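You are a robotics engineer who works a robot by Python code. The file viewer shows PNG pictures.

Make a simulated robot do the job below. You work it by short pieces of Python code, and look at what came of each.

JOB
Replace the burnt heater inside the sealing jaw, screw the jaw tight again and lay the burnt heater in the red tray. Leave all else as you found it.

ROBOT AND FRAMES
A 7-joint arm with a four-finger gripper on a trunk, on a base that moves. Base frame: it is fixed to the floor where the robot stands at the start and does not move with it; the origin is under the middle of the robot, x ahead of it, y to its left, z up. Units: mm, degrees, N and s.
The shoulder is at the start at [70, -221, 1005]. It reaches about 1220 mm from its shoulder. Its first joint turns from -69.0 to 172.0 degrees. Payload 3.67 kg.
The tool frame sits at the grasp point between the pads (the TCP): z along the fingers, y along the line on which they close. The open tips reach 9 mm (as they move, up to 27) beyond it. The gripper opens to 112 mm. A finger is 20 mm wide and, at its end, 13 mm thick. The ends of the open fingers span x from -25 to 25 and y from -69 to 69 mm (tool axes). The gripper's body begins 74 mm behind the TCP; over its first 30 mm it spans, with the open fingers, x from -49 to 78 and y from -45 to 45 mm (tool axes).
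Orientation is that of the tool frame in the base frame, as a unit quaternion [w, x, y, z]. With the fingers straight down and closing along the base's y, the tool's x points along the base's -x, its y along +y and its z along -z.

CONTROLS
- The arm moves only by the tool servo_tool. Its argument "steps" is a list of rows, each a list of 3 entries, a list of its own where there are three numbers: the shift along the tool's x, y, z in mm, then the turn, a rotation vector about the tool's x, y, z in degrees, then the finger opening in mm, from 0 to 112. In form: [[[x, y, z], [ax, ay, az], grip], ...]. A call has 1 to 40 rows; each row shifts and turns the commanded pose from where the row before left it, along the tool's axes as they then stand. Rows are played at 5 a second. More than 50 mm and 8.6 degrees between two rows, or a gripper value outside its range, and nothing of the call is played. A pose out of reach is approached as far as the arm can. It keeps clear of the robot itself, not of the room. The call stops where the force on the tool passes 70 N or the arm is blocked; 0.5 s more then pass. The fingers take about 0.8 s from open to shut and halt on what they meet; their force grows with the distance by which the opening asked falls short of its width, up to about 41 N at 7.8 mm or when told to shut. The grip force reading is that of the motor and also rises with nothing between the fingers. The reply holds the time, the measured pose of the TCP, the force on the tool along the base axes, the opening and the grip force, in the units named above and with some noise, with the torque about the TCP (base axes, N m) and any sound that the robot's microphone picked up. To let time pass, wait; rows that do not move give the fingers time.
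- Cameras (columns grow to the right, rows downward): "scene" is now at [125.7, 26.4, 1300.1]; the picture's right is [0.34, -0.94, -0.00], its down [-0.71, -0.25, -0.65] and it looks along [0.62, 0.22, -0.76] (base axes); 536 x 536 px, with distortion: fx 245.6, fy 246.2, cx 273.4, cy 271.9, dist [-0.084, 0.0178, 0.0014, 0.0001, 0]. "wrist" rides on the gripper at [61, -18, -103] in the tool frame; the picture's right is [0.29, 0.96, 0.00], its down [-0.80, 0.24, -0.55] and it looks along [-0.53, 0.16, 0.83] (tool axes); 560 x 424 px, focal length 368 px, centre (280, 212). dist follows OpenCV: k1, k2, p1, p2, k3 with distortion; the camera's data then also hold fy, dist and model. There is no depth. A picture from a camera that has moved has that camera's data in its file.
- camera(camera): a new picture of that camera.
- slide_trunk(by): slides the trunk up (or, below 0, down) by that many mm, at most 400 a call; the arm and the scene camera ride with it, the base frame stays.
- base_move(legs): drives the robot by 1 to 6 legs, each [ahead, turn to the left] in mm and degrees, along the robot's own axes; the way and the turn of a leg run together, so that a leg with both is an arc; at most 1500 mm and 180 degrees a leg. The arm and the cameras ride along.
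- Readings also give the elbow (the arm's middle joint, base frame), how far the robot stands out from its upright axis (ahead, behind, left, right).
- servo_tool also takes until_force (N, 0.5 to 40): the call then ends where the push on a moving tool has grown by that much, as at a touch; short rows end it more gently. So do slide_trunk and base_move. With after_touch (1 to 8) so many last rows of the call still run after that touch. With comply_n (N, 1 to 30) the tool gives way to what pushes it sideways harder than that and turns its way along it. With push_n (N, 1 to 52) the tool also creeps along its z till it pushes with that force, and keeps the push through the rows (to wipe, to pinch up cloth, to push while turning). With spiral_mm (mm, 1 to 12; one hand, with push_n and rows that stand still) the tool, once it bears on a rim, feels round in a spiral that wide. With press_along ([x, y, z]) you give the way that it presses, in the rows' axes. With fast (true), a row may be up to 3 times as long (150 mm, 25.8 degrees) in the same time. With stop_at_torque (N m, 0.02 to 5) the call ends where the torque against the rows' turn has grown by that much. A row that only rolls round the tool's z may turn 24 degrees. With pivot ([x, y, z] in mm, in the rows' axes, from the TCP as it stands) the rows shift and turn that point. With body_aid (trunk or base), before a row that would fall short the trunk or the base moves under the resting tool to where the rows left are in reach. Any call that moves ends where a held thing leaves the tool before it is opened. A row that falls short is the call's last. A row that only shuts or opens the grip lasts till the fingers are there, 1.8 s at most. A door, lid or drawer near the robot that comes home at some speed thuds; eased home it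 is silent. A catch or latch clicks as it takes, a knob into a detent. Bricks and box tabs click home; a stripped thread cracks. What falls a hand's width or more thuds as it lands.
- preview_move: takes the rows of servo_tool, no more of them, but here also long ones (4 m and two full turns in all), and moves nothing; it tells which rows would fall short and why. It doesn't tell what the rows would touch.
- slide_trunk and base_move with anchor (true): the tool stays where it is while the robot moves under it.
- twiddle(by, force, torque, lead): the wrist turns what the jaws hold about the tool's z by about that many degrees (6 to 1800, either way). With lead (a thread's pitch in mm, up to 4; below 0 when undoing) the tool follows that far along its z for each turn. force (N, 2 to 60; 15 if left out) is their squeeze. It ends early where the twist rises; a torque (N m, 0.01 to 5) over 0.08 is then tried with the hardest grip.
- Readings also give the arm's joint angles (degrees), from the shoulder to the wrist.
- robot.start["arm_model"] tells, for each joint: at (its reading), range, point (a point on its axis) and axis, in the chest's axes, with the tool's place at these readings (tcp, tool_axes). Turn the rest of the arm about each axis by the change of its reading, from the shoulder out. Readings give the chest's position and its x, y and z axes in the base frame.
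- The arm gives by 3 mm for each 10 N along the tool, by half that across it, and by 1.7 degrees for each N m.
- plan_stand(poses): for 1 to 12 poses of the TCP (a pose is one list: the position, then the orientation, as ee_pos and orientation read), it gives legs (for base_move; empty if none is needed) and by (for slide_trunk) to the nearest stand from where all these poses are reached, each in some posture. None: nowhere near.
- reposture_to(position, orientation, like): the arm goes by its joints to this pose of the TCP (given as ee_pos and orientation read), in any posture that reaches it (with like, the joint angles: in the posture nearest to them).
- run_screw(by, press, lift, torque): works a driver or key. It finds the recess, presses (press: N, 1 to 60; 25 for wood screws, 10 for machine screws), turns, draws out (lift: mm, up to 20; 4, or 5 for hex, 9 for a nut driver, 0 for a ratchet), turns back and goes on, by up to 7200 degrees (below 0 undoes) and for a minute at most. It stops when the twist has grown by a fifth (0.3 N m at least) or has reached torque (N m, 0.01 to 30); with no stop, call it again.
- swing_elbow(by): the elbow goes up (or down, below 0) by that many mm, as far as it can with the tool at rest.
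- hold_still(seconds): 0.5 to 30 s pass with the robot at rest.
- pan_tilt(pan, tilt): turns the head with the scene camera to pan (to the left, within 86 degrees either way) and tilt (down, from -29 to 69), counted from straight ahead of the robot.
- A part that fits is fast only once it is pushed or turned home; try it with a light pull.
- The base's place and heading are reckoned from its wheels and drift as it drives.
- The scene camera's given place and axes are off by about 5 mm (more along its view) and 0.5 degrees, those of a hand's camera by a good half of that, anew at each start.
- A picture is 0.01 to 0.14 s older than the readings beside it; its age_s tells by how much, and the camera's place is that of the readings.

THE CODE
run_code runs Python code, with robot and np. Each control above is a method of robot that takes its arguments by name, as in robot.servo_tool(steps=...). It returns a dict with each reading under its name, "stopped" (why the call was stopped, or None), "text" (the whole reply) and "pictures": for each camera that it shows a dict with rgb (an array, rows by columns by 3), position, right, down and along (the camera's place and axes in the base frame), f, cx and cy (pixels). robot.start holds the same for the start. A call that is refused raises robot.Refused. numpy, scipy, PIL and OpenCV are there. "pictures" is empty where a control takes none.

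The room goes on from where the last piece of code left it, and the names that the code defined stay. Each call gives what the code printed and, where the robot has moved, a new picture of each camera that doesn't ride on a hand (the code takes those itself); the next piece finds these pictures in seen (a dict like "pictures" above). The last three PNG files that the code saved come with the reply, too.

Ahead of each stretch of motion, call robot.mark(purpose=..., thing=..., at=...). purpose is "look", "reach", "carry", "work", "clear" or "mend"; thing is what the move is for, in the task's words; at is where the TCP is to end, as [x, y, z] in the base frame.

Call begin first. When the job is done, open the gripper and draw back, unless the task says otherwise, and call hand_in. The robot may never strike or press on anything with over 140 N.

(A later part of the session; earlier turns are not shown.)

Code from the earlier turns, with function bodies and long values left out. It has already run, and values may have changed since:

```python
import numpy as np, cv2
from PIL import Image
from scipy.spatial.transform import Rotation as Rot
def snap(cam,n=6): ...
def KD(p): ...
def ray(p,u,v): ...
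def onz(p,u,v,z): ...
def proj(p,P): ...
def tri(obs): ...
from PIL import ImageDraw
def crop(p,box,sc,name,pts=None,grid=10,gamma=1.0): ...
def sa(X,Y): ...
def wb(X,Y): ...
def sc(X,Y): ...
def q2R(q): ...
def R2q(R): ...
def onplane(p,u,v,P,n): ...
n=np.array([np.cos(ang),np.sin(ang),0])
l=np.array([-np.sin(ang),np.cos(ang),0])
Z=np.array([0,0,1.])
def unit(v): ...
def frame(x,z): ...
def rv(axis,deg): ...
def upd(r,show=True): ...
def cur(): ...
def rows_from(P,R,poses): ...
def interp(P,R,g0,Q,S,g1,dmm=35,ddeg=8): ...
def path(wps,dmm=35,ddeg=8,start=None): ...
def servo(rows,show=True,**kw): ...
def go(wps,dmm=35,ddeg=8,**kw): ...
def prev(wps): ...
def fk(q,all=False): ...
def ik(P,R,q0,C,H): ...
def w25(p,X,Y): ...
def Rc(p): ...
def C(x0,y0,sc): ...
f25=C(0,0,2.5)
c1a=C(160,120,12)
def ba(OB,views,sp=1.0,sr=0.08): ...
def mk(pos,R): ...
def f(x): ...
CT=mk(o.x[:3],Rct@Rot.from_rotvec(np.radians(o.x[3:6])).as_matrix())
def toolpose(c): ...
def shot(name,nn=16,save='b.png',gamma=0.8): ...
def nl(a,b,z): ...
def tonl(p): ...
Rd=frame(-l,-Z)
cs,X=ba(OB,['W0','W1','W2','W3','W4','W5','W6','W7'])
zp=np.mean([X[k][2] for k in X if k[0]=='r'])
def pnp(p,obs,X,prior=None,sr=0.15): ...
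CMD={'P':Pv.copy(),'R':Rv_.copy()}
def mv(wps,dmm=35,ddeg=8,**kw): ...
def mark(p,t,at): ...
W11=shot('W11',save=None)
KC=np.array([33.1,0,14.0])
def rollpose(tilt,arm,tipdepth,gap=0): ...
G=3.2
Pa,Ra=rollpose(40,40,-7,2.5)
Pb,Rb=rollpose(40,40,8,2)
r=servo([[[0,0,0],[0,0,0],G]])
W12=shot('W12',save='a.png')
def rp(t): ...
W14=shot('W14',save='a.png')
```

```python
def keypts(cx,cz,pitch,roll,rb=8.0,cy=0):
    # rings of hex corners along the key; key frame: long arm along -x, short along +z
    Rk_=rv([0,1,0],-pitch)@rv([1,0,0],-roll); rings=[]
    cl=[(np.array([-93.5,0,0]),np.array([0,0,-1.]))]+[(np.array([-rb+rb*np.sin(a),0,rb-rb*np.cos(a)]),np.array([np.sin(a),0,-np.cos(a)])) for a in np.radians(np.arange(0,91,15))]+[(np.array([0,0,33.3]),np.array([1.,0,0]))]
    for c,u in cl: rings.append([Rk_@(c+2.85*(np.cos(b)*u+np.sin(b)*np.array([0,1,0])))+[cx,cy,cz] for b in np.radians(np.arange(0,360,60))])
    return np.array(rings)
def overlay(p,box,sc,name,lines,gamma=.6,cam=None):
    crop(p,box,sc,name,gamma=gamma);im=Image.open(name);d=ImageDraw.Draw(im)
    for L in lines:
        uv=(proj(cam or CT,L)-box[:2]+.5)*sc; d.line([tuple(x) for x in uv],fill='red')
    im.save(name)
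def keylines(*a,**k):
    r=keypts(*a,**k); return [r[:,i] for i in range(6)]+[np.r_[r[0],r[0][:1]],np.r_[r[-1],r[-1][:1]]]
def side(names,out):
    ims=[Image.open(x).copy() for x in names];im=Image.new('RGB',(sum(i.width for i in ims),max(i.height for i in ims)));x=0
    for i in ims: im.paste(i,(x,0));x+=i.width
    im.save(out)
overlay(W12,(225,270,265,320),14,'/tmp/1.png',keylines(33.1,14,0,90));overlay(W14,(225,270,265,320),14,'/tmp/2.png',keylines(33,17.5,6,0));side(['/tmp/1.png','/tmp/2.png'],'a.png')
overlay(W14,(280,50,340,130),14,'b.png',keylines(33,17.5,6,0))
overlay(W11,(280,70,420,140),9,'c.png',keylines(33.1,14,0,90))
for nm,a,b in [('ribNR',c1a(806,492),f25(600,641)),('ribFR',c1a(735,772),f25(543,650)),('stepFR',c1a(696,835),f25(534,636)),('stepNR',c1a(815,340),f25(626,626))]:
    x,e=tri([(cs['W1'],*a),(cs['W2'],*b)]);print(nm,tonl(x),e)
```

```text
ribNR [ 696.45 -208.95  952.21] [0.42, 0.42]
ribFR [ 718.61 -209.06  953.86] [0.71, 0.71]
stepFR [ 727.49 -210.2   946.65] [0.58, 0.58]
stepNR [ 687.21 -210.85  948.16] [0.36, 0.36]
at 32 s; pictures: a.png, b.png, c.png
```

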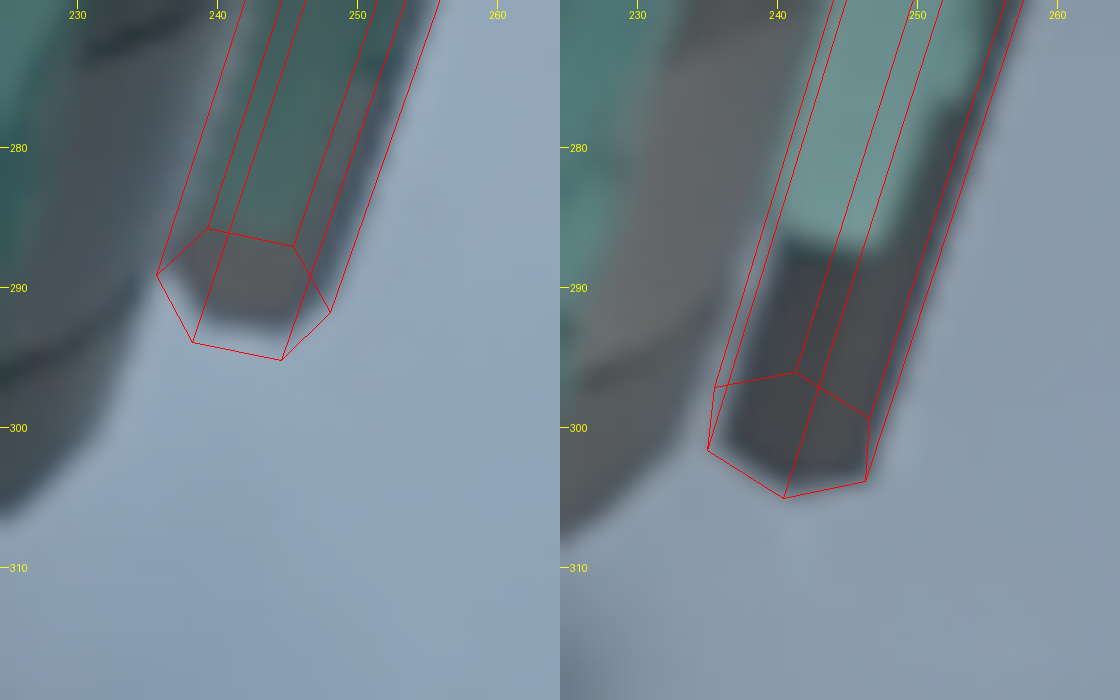

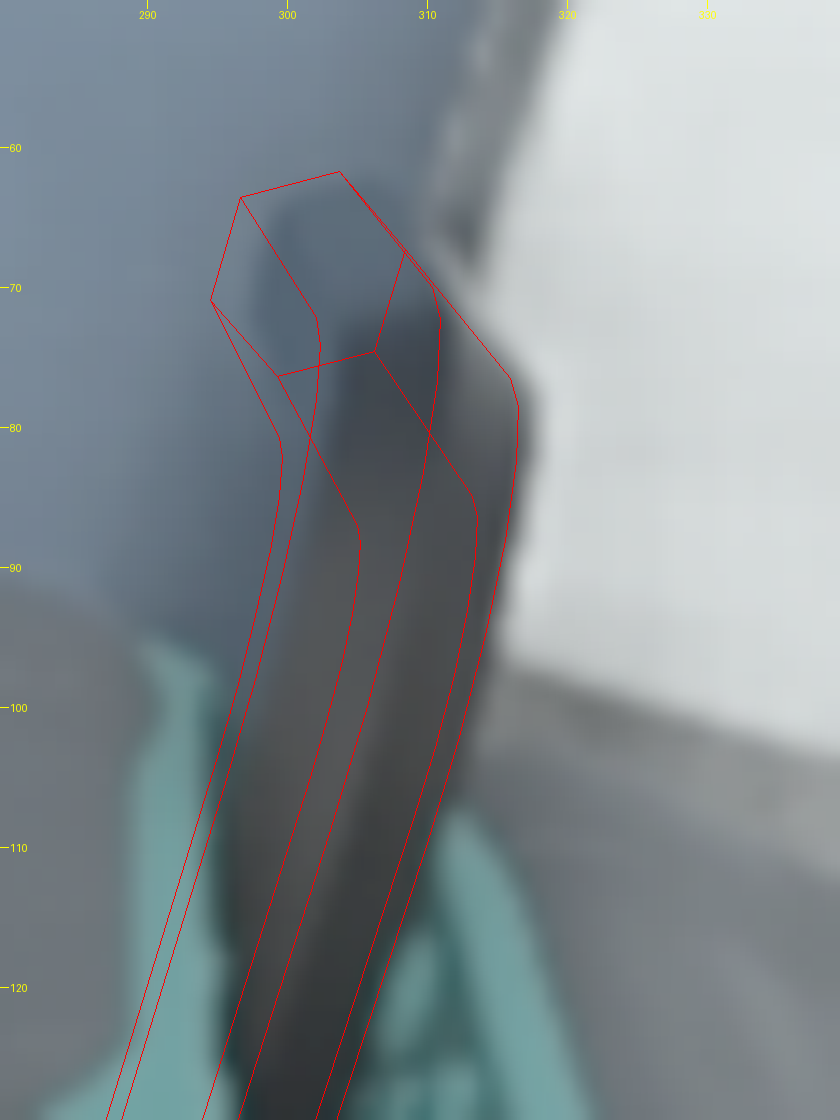

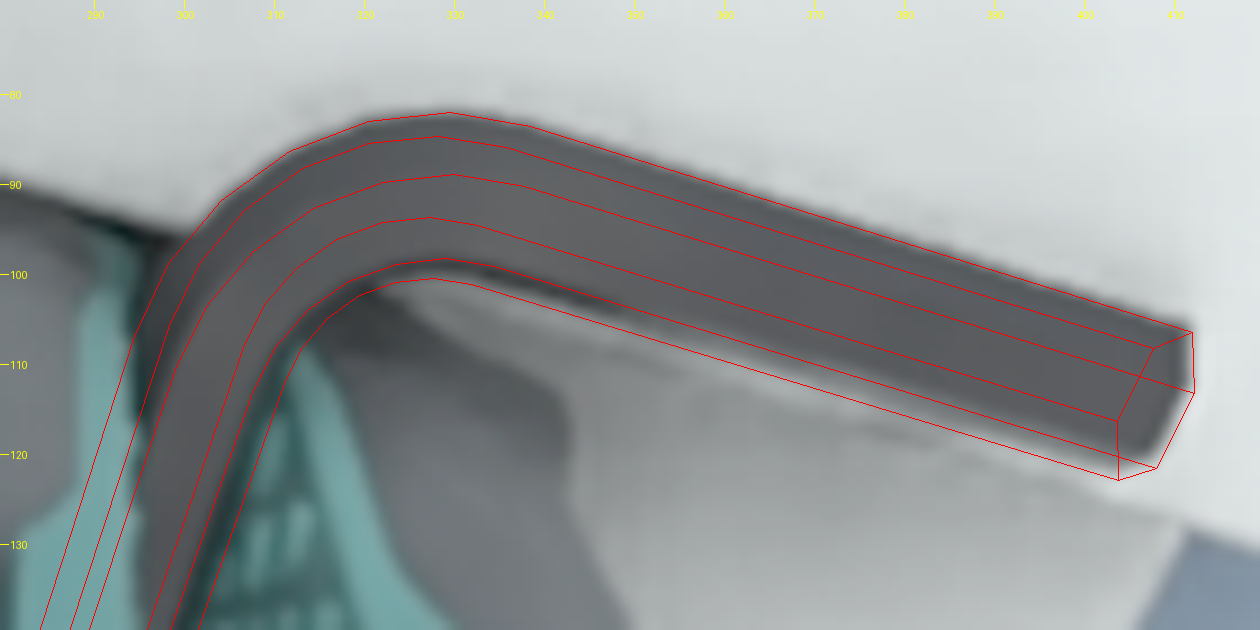

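```python
def tiltR(th): a=np.radians(th); return frame(-l*np.cos(a)+Z*np.sin(a),-l*np.sin(a)-Z*np.cos(a))
tipT=np.array([29.5,0.8,50.6]);T=nl(648,-453,zp+0.9)
R1=tiltR(23);P1=T-R1@tipT
mark('carry','hex key',P1)
t0=CMD['P']+CMD['R']@tipT
wps=[(CMD['P']+2*n+8*Z,CMD['R'],G),(CMD['P']+2*n+16*Z,CMD['R'],G)]
for t in (1/3,2/3,1):
    R=tiltR(23*t);wps.append(((t0+2*n+16*Z)*(1-t)+(T+5*Z)*t-R@tipT,R,G))
mv(wps)
mv([(P1,R1,G,1.7)],until_force=3)
r=servo([[[0,0,0],[0,0,0],8.5],[[0,0,0],[0,0,0],8.5]])
W15=shot('W15',save='a.png')
overlay(W15,(220,50,340,320),5,'b.png',keylines(29.5-33.3*np.sin(np.radians(3.6)),17.4,-3.6,0))
```

```text
{'t': 34.0, 'ee_pos': [750.3, -144.2, 935.0], 'orientation': [0.113, 0.807, -0.556, 0.166], 'wrist_force': [0.2, -0.4, -1.3], 'moment': [0.0, 0.02, 0.02], 'width': 5.1, 'grip_force': 14.1, 'joint angles': [142.1, 55.0, 41.0, 116.3, -82.2, -93.4, -42.0], 'stopped': None}
   >> ["joints allow a turn about the tool's z of: [270.0, -130.0]"]
{'t': 34.9, 'ee_pos': [750.6, -145.1, 931.1], 'orientation': [0.113, 0.807, -0.556, 0.166], 'wrist_force': [-0.8, 0.1, -0.9], 'moment': [0.01, -0.01, -0.01], 'width': 5.1, 'grip_force': 14.2, 'joint angles': [141.8, 55.0, 40.8, 116.5, -82.5, -93.0, -41.7], 'stopped': None}
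   >> ["joints allow a turn about the tool's z of: [270.0, -130.0]"]
{'t': 35.5, 'ee_pos': [750.5, -144.7, 930.9], 'orientation': [0.115, 0.806, -0.555, 0.169], 'wrist_force': [0.2, -0.1, -0.3], 'moment': [0.01, -0.03, 0.02], 'width': 7.6, 'grip_force': 0.2, 'joint angles': [141.7, 54.7, 40.6, 116.5, -82.6, -93.1, -41.5], 'stopped': None}
   >> ['mean force: [0.46, -0.23, 0.02]', "joints allow a turn about the tool's z of: [270.0, -130.0]"]
W15 cam in tool [  60.49  -20.3  -100.88]
at 36 s; pictures: scene, a.png, b.png
```

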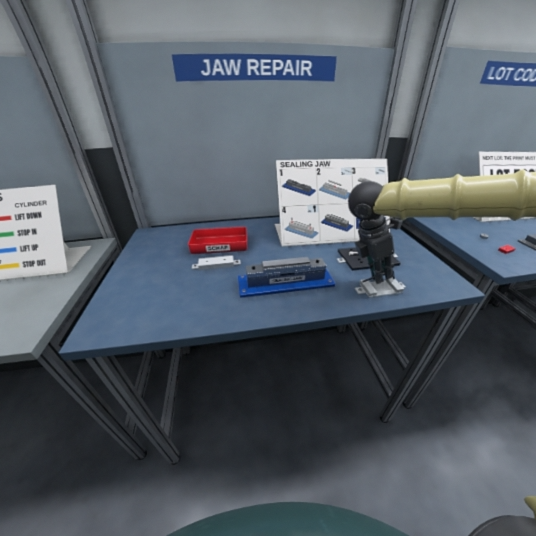

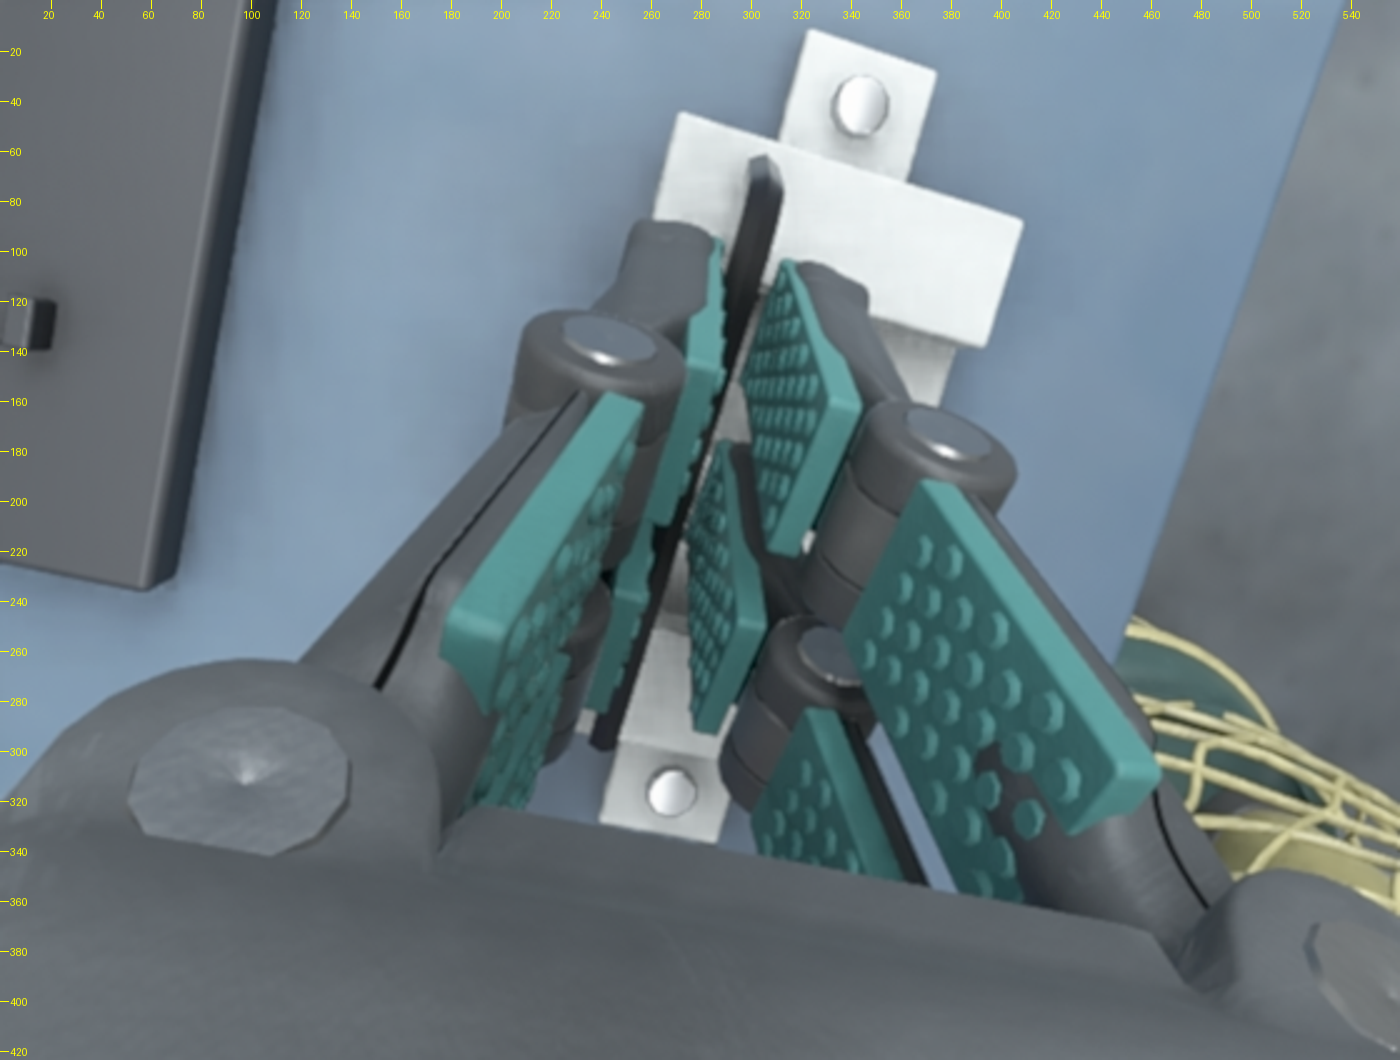

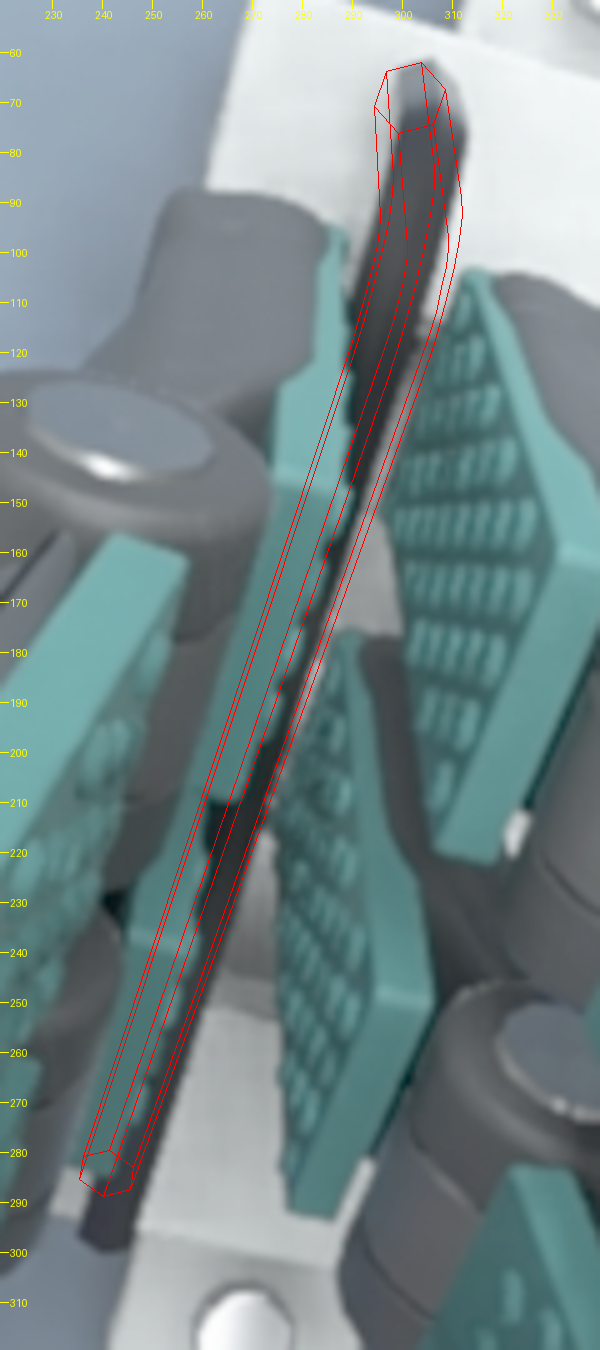

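```python
def keypts(cx,cz,pitch,roll,rb=8.0,cy=0):
    Rk_=rv([0,1,0],-pitch)@rv([1,0,0],-roll); rings=[]
    cl=[(np.array([-92.5,0,0]),np.array([0,0,-1.]))]+[(np.array([-rb+rb*np.sin(a),0,rb-rb*np.cos(a)]),np.array([np.sin(a),0,-np.cos(a)])) for a in np.radians(np.arange(0,91,15))]+[(np.array([0,0,33.1]),np.array([1.,0,0]))]
    for c,u in cl: rings.append([Rk_@(c+2.68*(np.cos(b)*u+np.sin(b)*np.array([0,1,0])))+[cx,cy,cz] for b in np.radians(np.arange(0,360,60))])
    return np.array(rings)
for nm,a in [('W12 293.0',(33.3,14,0,90)),('W14 304.2 62.2',(33.2,17.5,6.3,1.5)),('W15 299.8 61.3',(31.8,17.6,3.6,3)),('',(32.2,17.6,4.2,3))]:
    k=keypts(*a);print(nm,proj(CT,k[0])[:,1].max(),proj(CT,k[-1])[:,1].min())
Tt=CMD['P']+CMD['R']@[29.8,0,50.7]
R2=tiltR(19.2);P2=Tt-R2@[20.5,0,42.5]
mark('reach','hex key',P2)
mv([(P2,R2,8.5,4.5)])
servo([[[0,0,0],[0,0,0],0]])
W16=shot('W16',save=None)
overlay(W16,(270,70,330,140),12,'/tmp/1.png',keylines(20.5,9.4,0,0));overlay(W16,(210,280,270,350),12,'/tmp/2.png',keylines(20.5,9.4,0,0));side(['/tmp/1.png','/tmp/2.png'],'a.png')
```

```text
W12 293.0 293.1258249325083 106.19458843097844
W14 304.2 62.2 303.4883007199538 62.851993305152945
W15 299.8 61.3 298.5863020125991 63.041702011422785
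 299.496681009315 62.90433063840163
{'t': 36.6, 'ee_pos': [755.4, -157.1, 926.6], 'orientation': [0.096, 0.812, -0.559, 0.14], 'wrist_force': [-0.4, -1.4, 0.6], 'moment': [0.02, 0.02, 0.02], 'width': 7.6, 'grip_force': 0.1, 'joint angles': [141.8, 58.1, 41.5, 115.7, -81.9, -92.4, -44.1], 'stopped': None}
   >> ["joints allow a turn about the tool's z of: [220.0, -120.0]"]
{'t': 37.3, 'ee_pos': [754.9, -156.9, 928.8], 'orientation': [0.096, 0.812, -0.559, 0.14], 'wrist_force': [-0.4, -0.4, 0.4], 'moment': [0.03, 0.0, -0.03], 'width': 5.3, 'grip_force': 39.4, 'joint angles': [141.8, 58.1, 41.5, 115.6, -81.9, -92.5, -44.2], 'stopped': None}
   >> ['mean force: [-0.12, 0.36, 0.04]', "joints allow a turn about the tool's z of: [220.0, -120.0]"]
W16 cam in tool [  61.34  -19.43 -102.37]
at 37 s; pictures: scene, 1.png, 2.png, a.png
```

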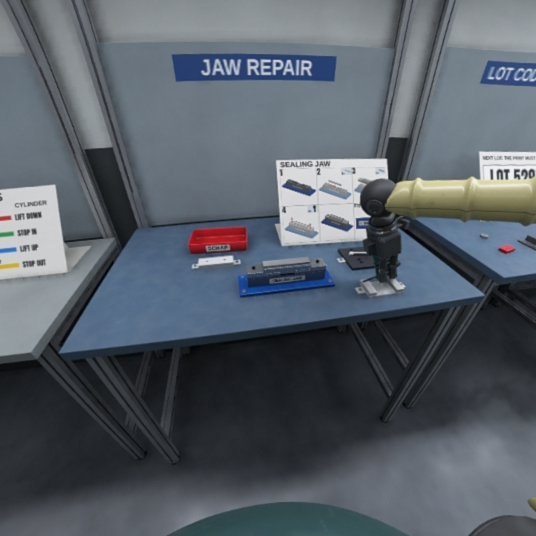

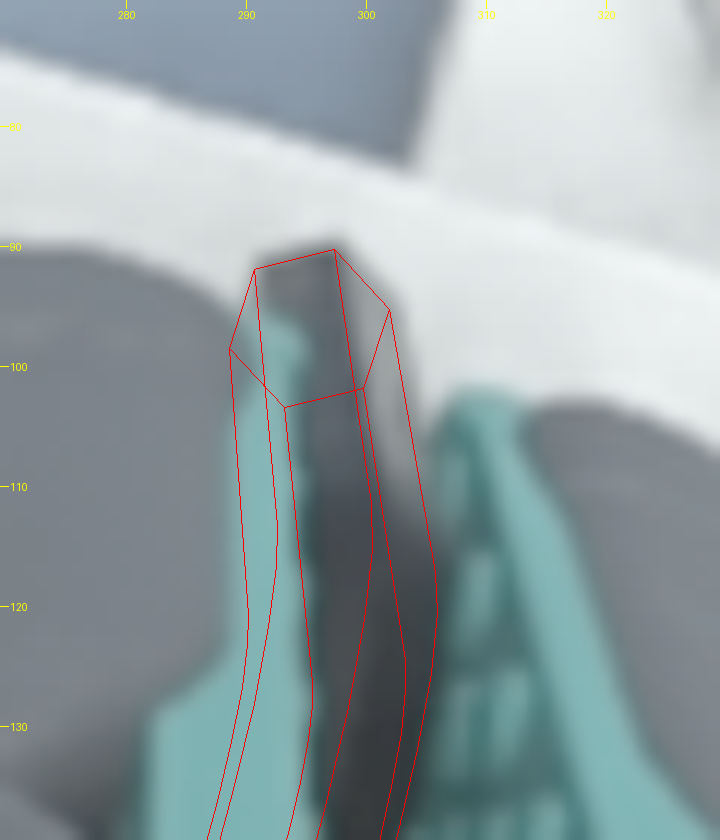

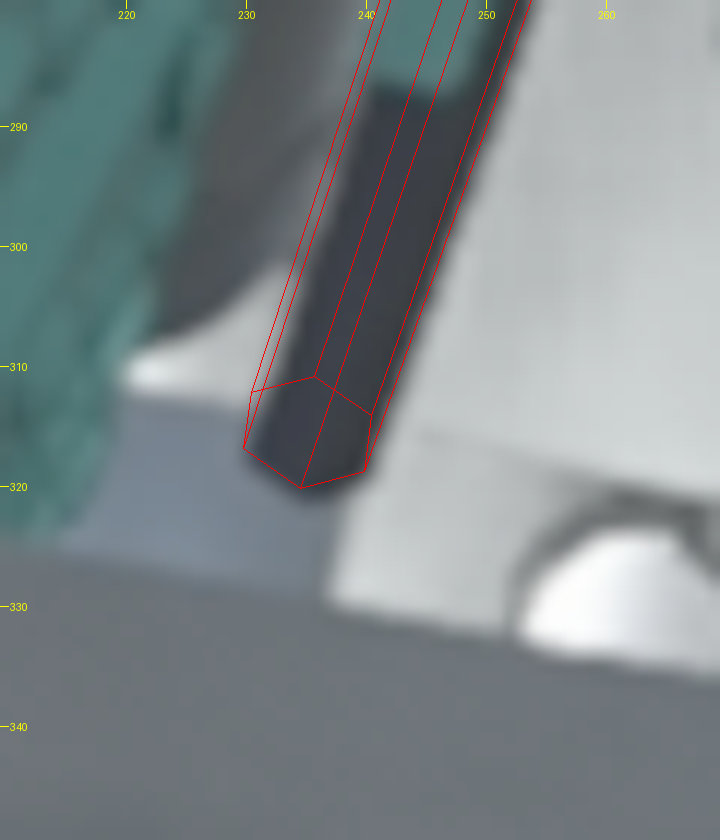

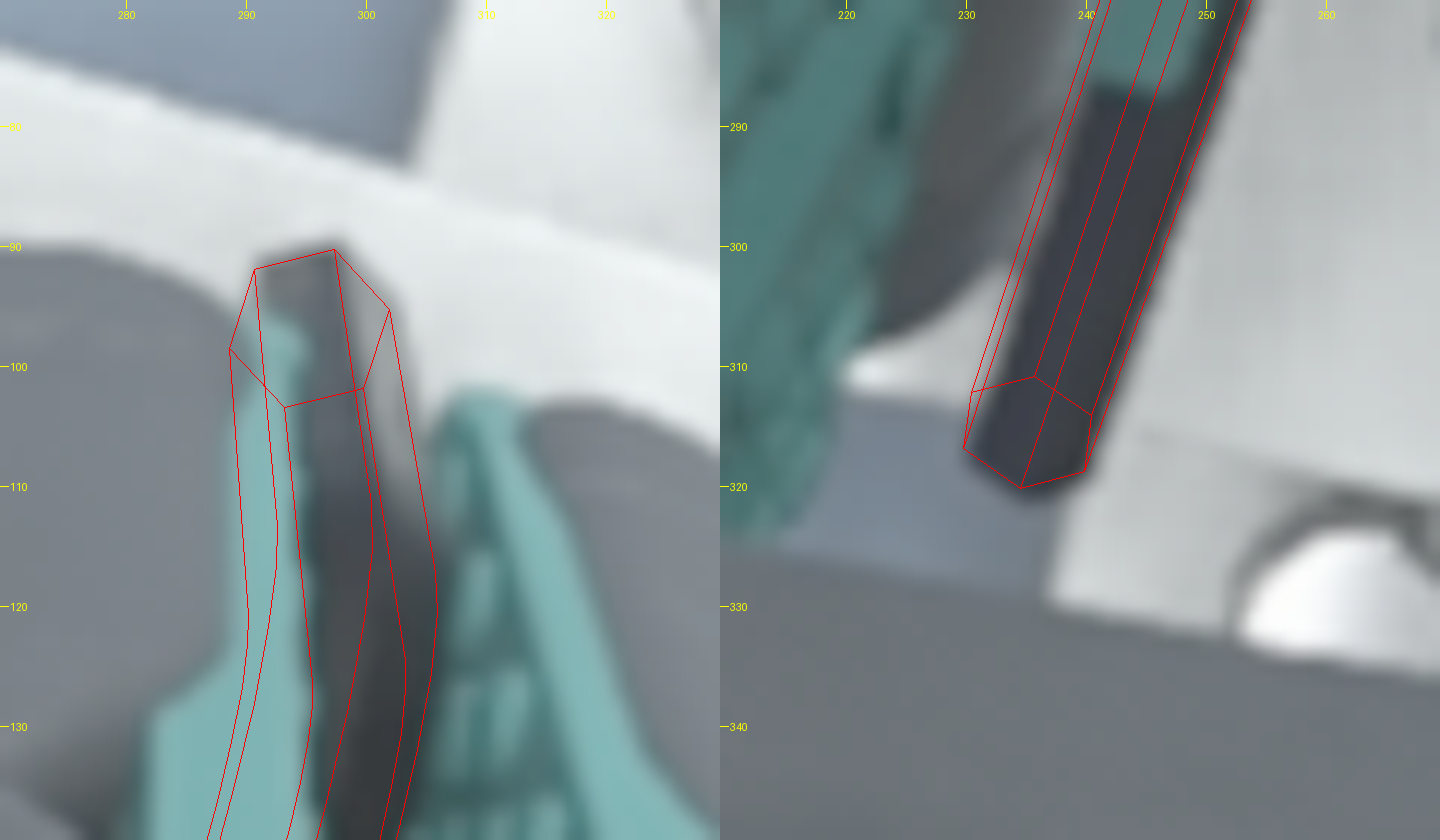

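```python
def side(ims,out):
    im=Image.new('RGB',(sum(i.width for i in ims),max(i.height for i in ims)));x=0
    for i in ims: im.paste(i,(x,0));x+=i.width
    im.save(out)
def view(p,box,sc,gamma=.7,lines=(),cam=None,lo=0,hi=255,grid=10):
    x0,y0,x1,y1=box;a=np.clip((p.get('f32',p['rgb']).astype(float)-lo)/(hi-lo),0,1)**gamma*255
    im=Image.fromarray(a.astype(np.uint8)).crop(box).resize((int((x1-x0)*sc),int((y1-y0)*sc)),Image.BICUBIC);d=ImageDraw.Draw(im)
    for x in range((x0//grid+1)*grid,x1,grid): X_=(x-x0+.5)*sc; d.line([X_,0,X_,8],fill='yellow'); d.text((X_-8,9),str(x),fill='yellow')
    for y in range((y0//grid+1)*grid,y1,grid): Y_=(y-y0+.5)*sc; d.line([0,Y_,8,Y_],fill='yellow'); d.text((10,Y_-5),str(y),fill='yellow')
    for L in lines: d.line([tuple(x) for x in (proj(cam or CT,L)-box[:2]+.5)*sc],fill='red')
    return im
TIP=np.array([20.8,0.2,42.6])
SR=nl(707,-235.3,946.3);SL=nl(707,-55.3,946.3)
Q=SR+10*Z+10*l-Rd@TIP
mark('carry','hex key',SR+5*Z-Rd@TIP)
P=CMD['P']
mv([(P+12*Z,CMD['R'],0),(P+45*Z+8*l+3*n,tiltR(16),0),(P+72*Z+40*l+15*n,tiltR(10),0),(Q+14*Z-30*l-10*n,tiltR(1),0),(Q,Rd,0,18)])
W17=shot('W17',24,save='a.png')
side([view(W17,(275,40,335,120),12,gamma=.6,hi=140),view(W17,(210,270,270,350),12,lines=keylines(21,9.5,0.5,0))],'b.png')
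```

```text
{'t': 40.0, 'ee_pos': [733.9, 64.8, 996.5], 'orientation': [0.001, 0.823, -0.568, 0.003], 'wrist_force': [0.9, 0.1, -0.1], 'moment': [-0.06, -0.04, 0.04], 'width': 5.3, 'grip_force': 39.3, 'joint angles': [135.4, 42.3, 54.4, 105.6, -59.7, -81.0, -39.0], 'stopped': None}
   >> ["joints allow a turn about the tool's z of: [270.0, -140.0]"]
W17 cam in tool [  61.01  -17.81 -103.7 ]
at 40 s; pictures: scene, a.png, b.png
```

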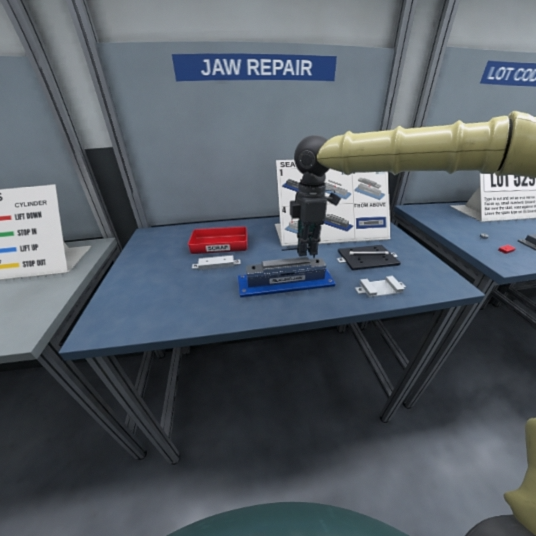

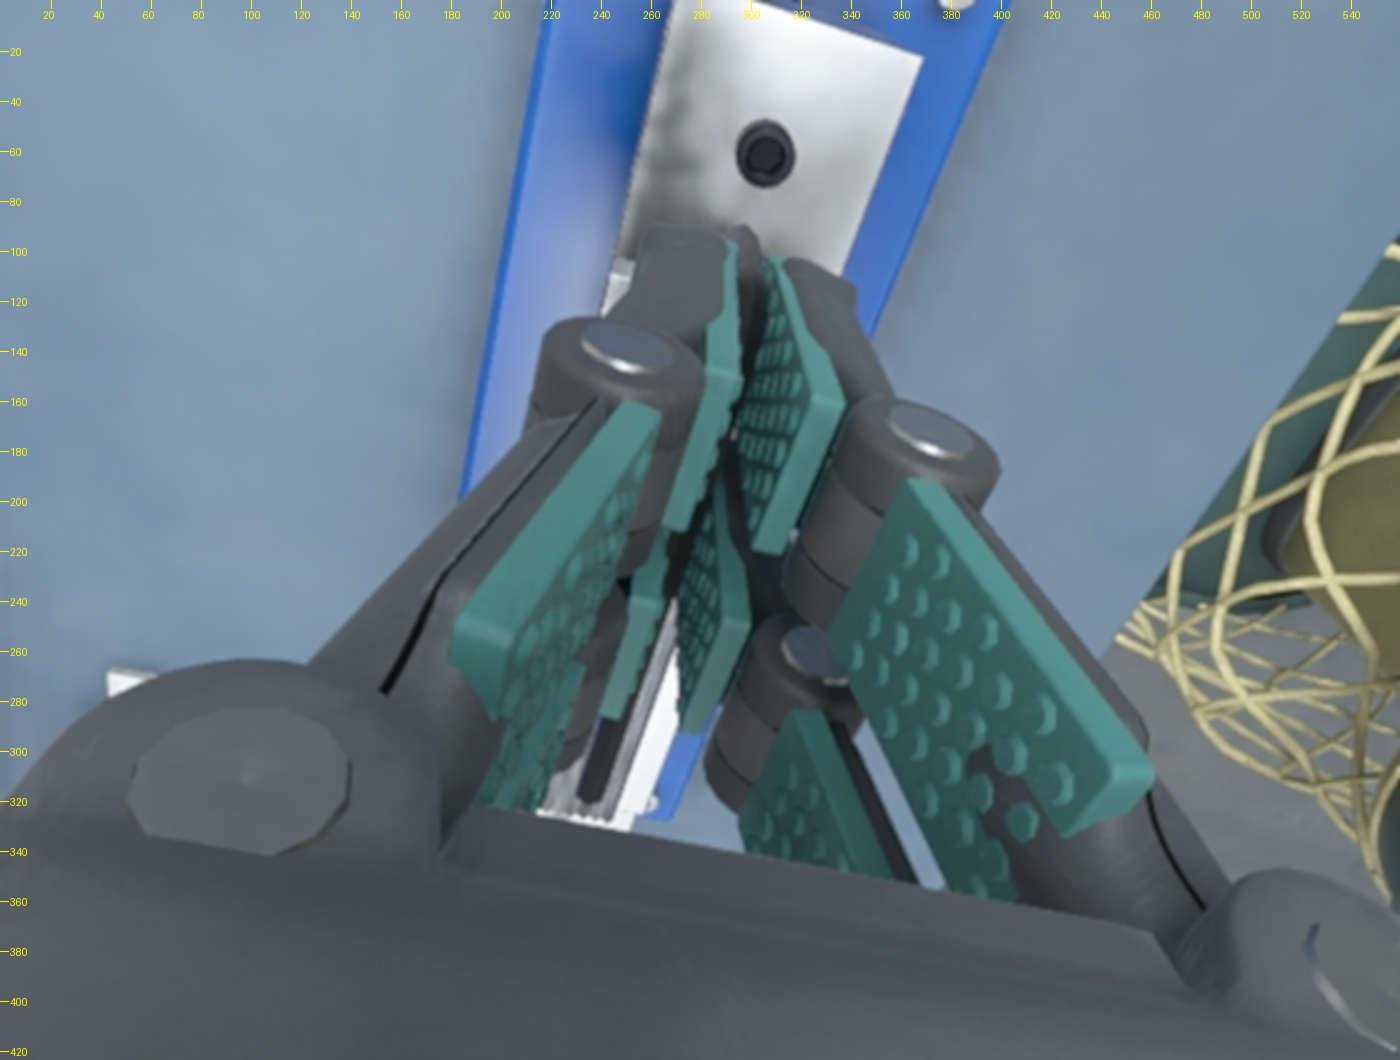

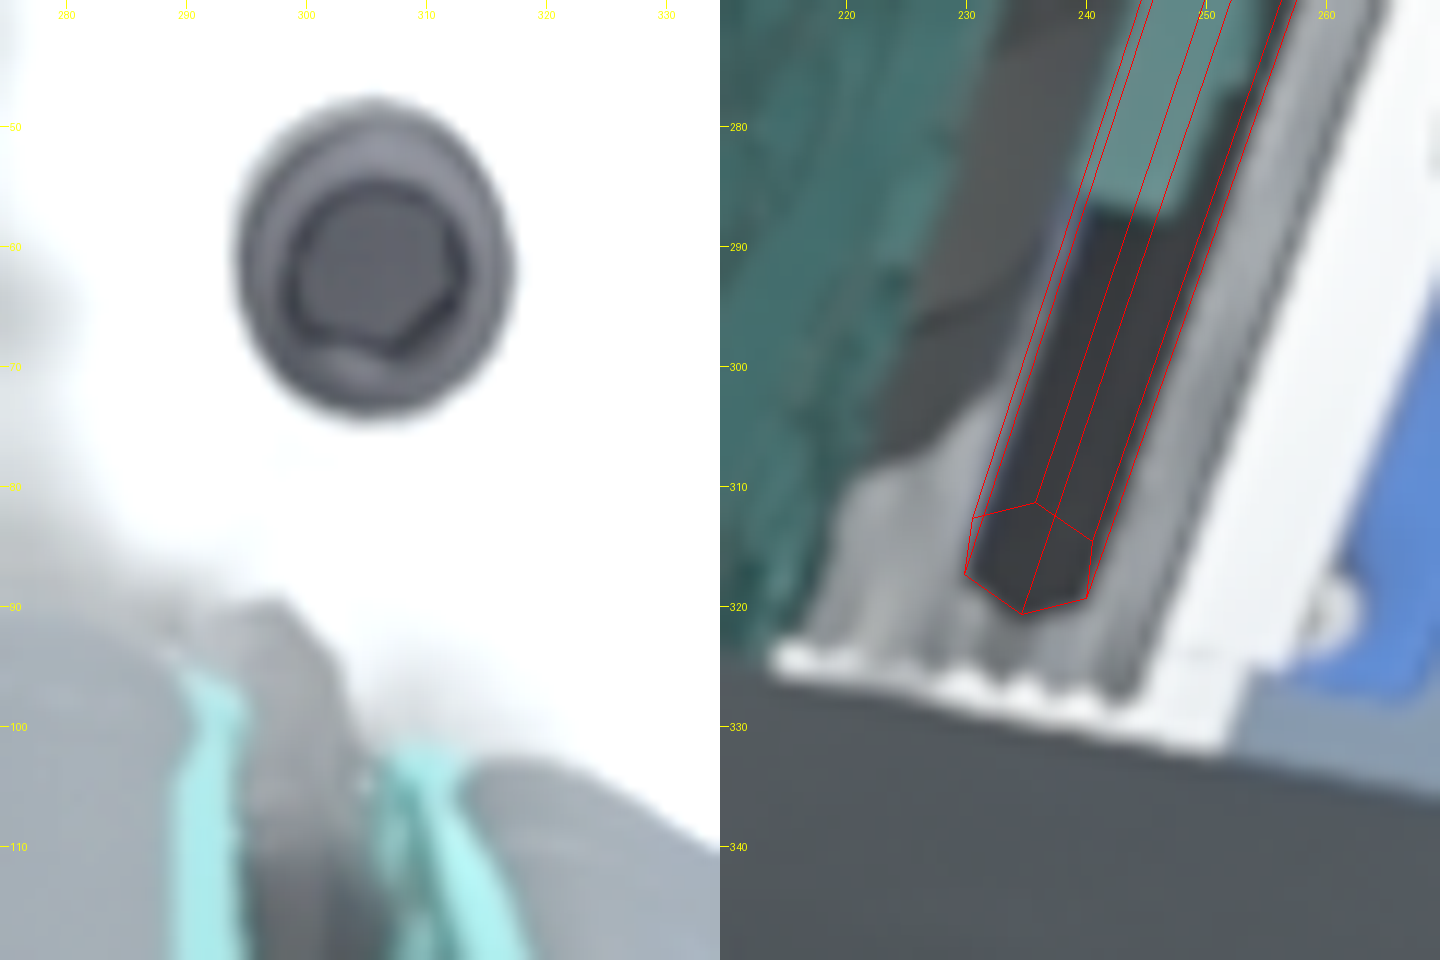

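```python
def ortho(p,cam,O,ex,ey,hx,hy,sc,lo=0,hi=255,gamma=.8,step=1,hexa=None):
    xs=np.arange(-hx,hx,1/sc);ys=np.arange(-hy,hy,1/sc);XX,YY=np.meshgrid(xs,ys)
    Pp=np.array(O)+XX[...,None]*np.array(ex)+YY[...,None]*np.array(ey)
    Q=(Pp-cam['position'])@Rc(cam);u=cam['cx']+cam['f']*Q[...,0]/Q[...,2];v=cam['cy']+cam['f']*Q[...,1]/Q[...,2]
    a=cv2.remap(p['rgb'].astype(np.float32),u.astype(np.float32),v.astype(np.float32),cv2.INTER_CUBIC)
    im=Image.fromarray((np.clip((a-lo)/(hi-lo),0,1)**gamma*255).astype(np.uint8));d=ImageDraw.Draw(im)
    for x in np.arange(-(hx//step)*step,hx,step): X_=(x+hx)*sc;d.line([X_,0,X_,8],fill='red');d.text((X_-4,9),'%g'%x,fill='red')
    for y in np.arange(-(hy//step)*step,hy,step): Y_=(y+hy)*sc;d.line([0,Y_,8,Y_],fill='red');d.text((10,Y_-5),'%g'%y,fill='red')
    d.ellipse([hx*sc-2,hy*sc-2,hx*sc+2,hy*sc+2],fill='red')
    if hexa:
        x0,y0,r,a0=hexa; d.line([((hx+x0+r*np.cos(np.radians(a0+60*i)))*sc,(hy+y0+r*np.sin(np.radians(a0+60*i)))*sc) for i in range(7)],fill='yellow')
    return im
c17=pnp(W17,{'jNR':f25(924,56)},X);Pv,Rv_=toolpose(c17);print(tonl(Pv),tonl(CMD['P']),np.degrees(Rot.from_matrix(Rd.T@Rv_).as_rotvec()))
x,e=tri([(c17,305.5,61.2),(cs['W1'],*c1a(414,476)),(cs['W2'],*f25(550,566))]);print(tonl(x),e,Rv_.T@(x-Pv))
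ortho(W17,CT,[31,0,52.6],[1,0,0],[0,1,0],8,8,50,lo=15,hi=80,gamma=1).save('a.png')
```

```text
pnp [-0.67  1.15  0.11  0.02  0.01 -0.  ] 0.24142578814971888
[ 707.88 -203.21  999.6 ] [ 707.2 -204.5  998.9] [-0.07  0.13 -0.04]
[ 706.93 -235.47  944.42] [0.27, 0.27, 0.49] [32.13  0.91 55.26]
at 40 s; pictures: a.png
```

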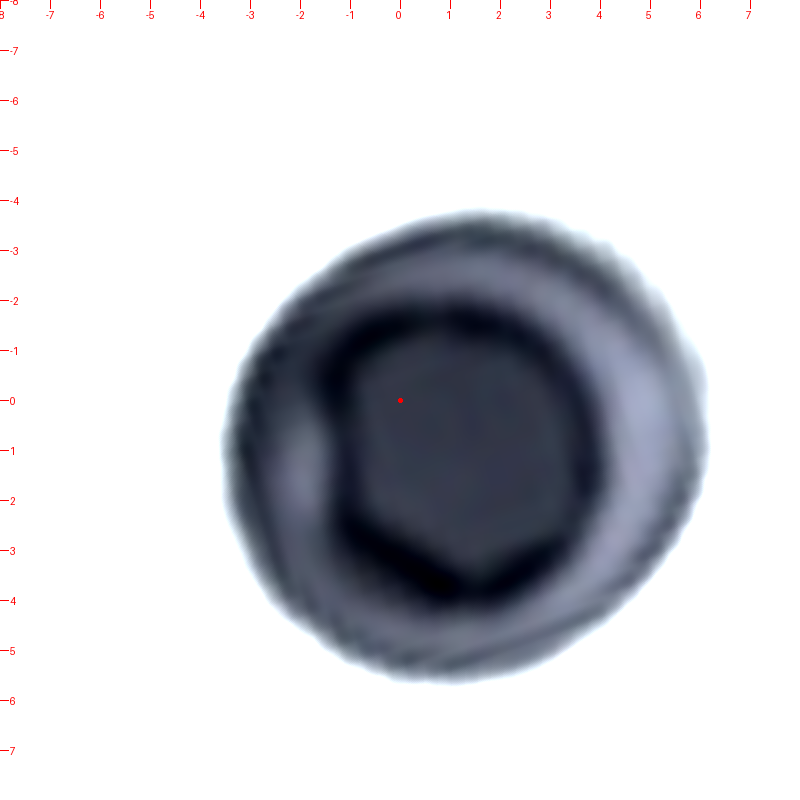

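```python
SRc=CMD['P']+CMD['R']@[31.85,1.15,52.7];print(tonl(SRc))
R1=CMD['R']@rv([0,0,1],26)
mark('carry','hex key',SRc+4*Z-R1@TIP)
mv([(SRc+4*Z-R1@TIP,R1,0)])
W18=shot('W18',save=None)
mark('work','right screw of the sealing jaw',SRc-R1@TIP)
r=upd(robot.run_screw(by=-720,press=10,lift=5))
W19=shot('W19',save='a.png')
side([view(W18,(265,50,335,130),10,gamma=.6),view(W19,(265,50,335,130),10,gamma=.6)],'b.png')
```

```text
[ 706.05 -236.35  946.2 ]
{'t': 41.2, 'ee_pos': [746.7, 56.3, 991.0], 'orientation': [-0.004, -0.675, 0.738, -0.004], 'wrist_force': [-0.5, 0.0, 0.6], 'moment': [0.0, 0.03, -0.01], 'width': 5.3, 'grip_force': 39.2, 'joint angles': [137.7, 41.2, 49.6, 104.6, -58.0, -78.8, -16.1], 'stopped': None}
   >> ["joints allow a turn about the tool's z of: [250.0, -160.0]"]
W18 cam in tool [  62.4   -18.07 -102.19]
{'t': 91.5, 'ee_pos': [743.9, 35.3, 993.7], 'orientation': [0.023, 0.961, 0.072, -0.265], 'wrist_force': [0.0, 0.5, 6.4], 'moment': [0.04, -0.06, 0.0], 'width': 5.3, 'grip_force': 39.1, 'joint angles': [143.7, -13.2, -19.2, 89.7, 20.2, -90.8, 172.5], 'stopped': 'the bit has found no recess'}
   >> ['mean force: [-0.03, 0.11, 3.93]', 'turned: 0.0', 'stopped: the bit has found no recess']
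W19 cam in tool [  61.47  -17.29 -103.72]
at 92 s; pictures: scene, a.png, b.png
```

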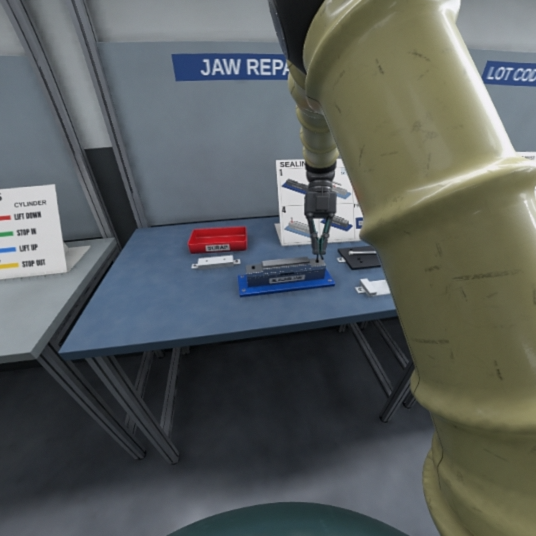

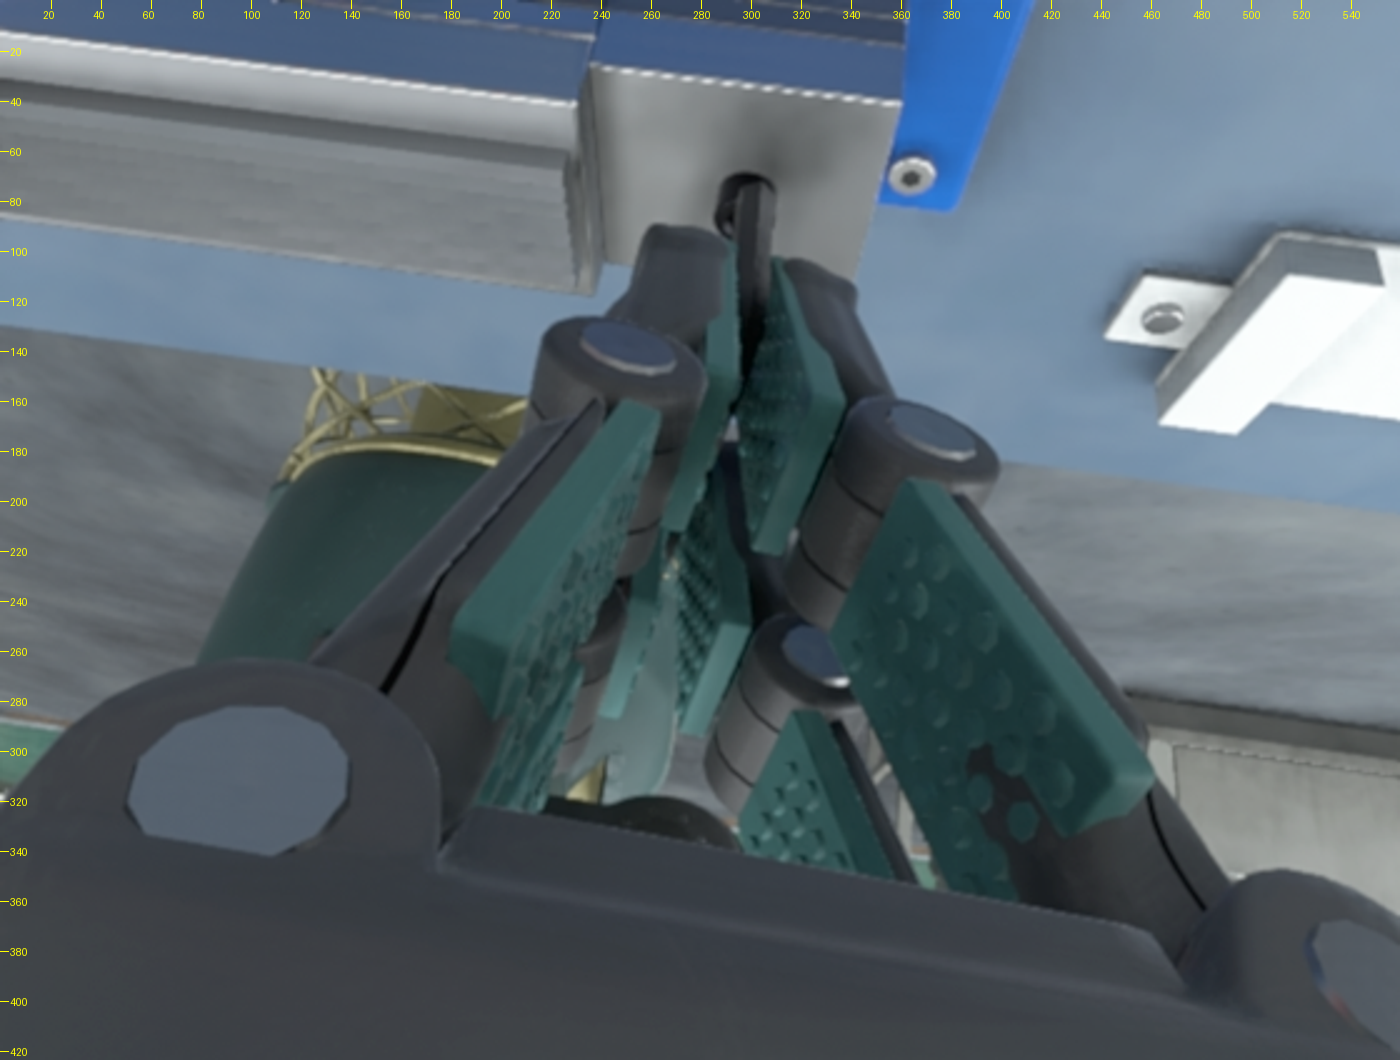

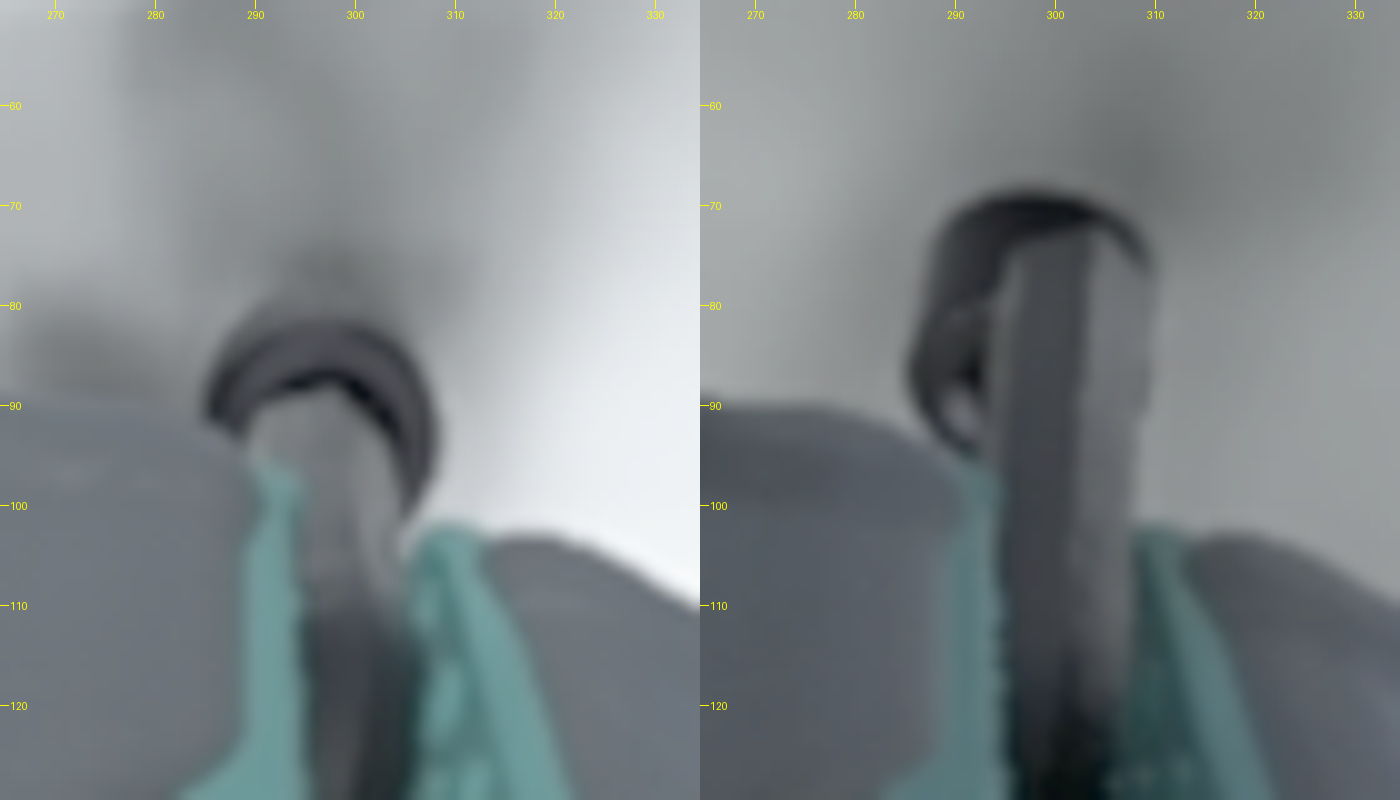

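```python
print(r['text'])
side([view(W19,(215,10,380,130),5,gamma=.9),view(W19,(245,190,295,260),10,gamma=.5)],'a.png')
S=snap('scene',12);crop(S,(285,215,355,285),12,'b.png')
P,R=cur();print(tonl(R[:,0]),tonl(R[:,1]),tonl(R[:,2]),R.T@-Z)
ortho(W19,CT,[0,0,20],[1,0,0],[0,0,1],80,50,8,step=10,gamma=.5).save('c.png')
```

```text
t: 91.5
ee_pos: [743.9, 35.3, 993.7]
orientation: [0.023, 0.961, 0.072, -0.265]
wrist_force: [0.0, 0.5, 6.4]
mean force: [-0.03, 0.11, 3.93]
moment: [0.04, -0.06, 0.0]
width: 5.3
grip_force: 39.1
joint angles: [143.7, -13.2, -19.2, 89.7, 20.2, -90.8, 172.5]
elbow: [423.4, 40.9, 1394.7]
trunk travel left (down, up): [-451.0, 389.0]
robot x, y, heading: [7.5, 4.3, 21.3]
stands out: [872.0, 280.0, 300.0, 316.0]
chest position: [9.7, 2.5, 1003.2]
chest axes: [[0.9318, 0.363, 0.0001], [-0.363, 0.9318, 0.0001], [-0.0001, -0.0001, 1.0]]
head pan, tilt: [-10.1, 35.0]
turned: 0.0
stopped: the bit has found no recess
[ 0.84 -0.19 -0.51] [-0.21 -0.98  0.01] [-0.5   0.1  -0.86] [ 0.51 -0.01  0.86]
at 92 s; pictures: a.png, b.png, c.png
```

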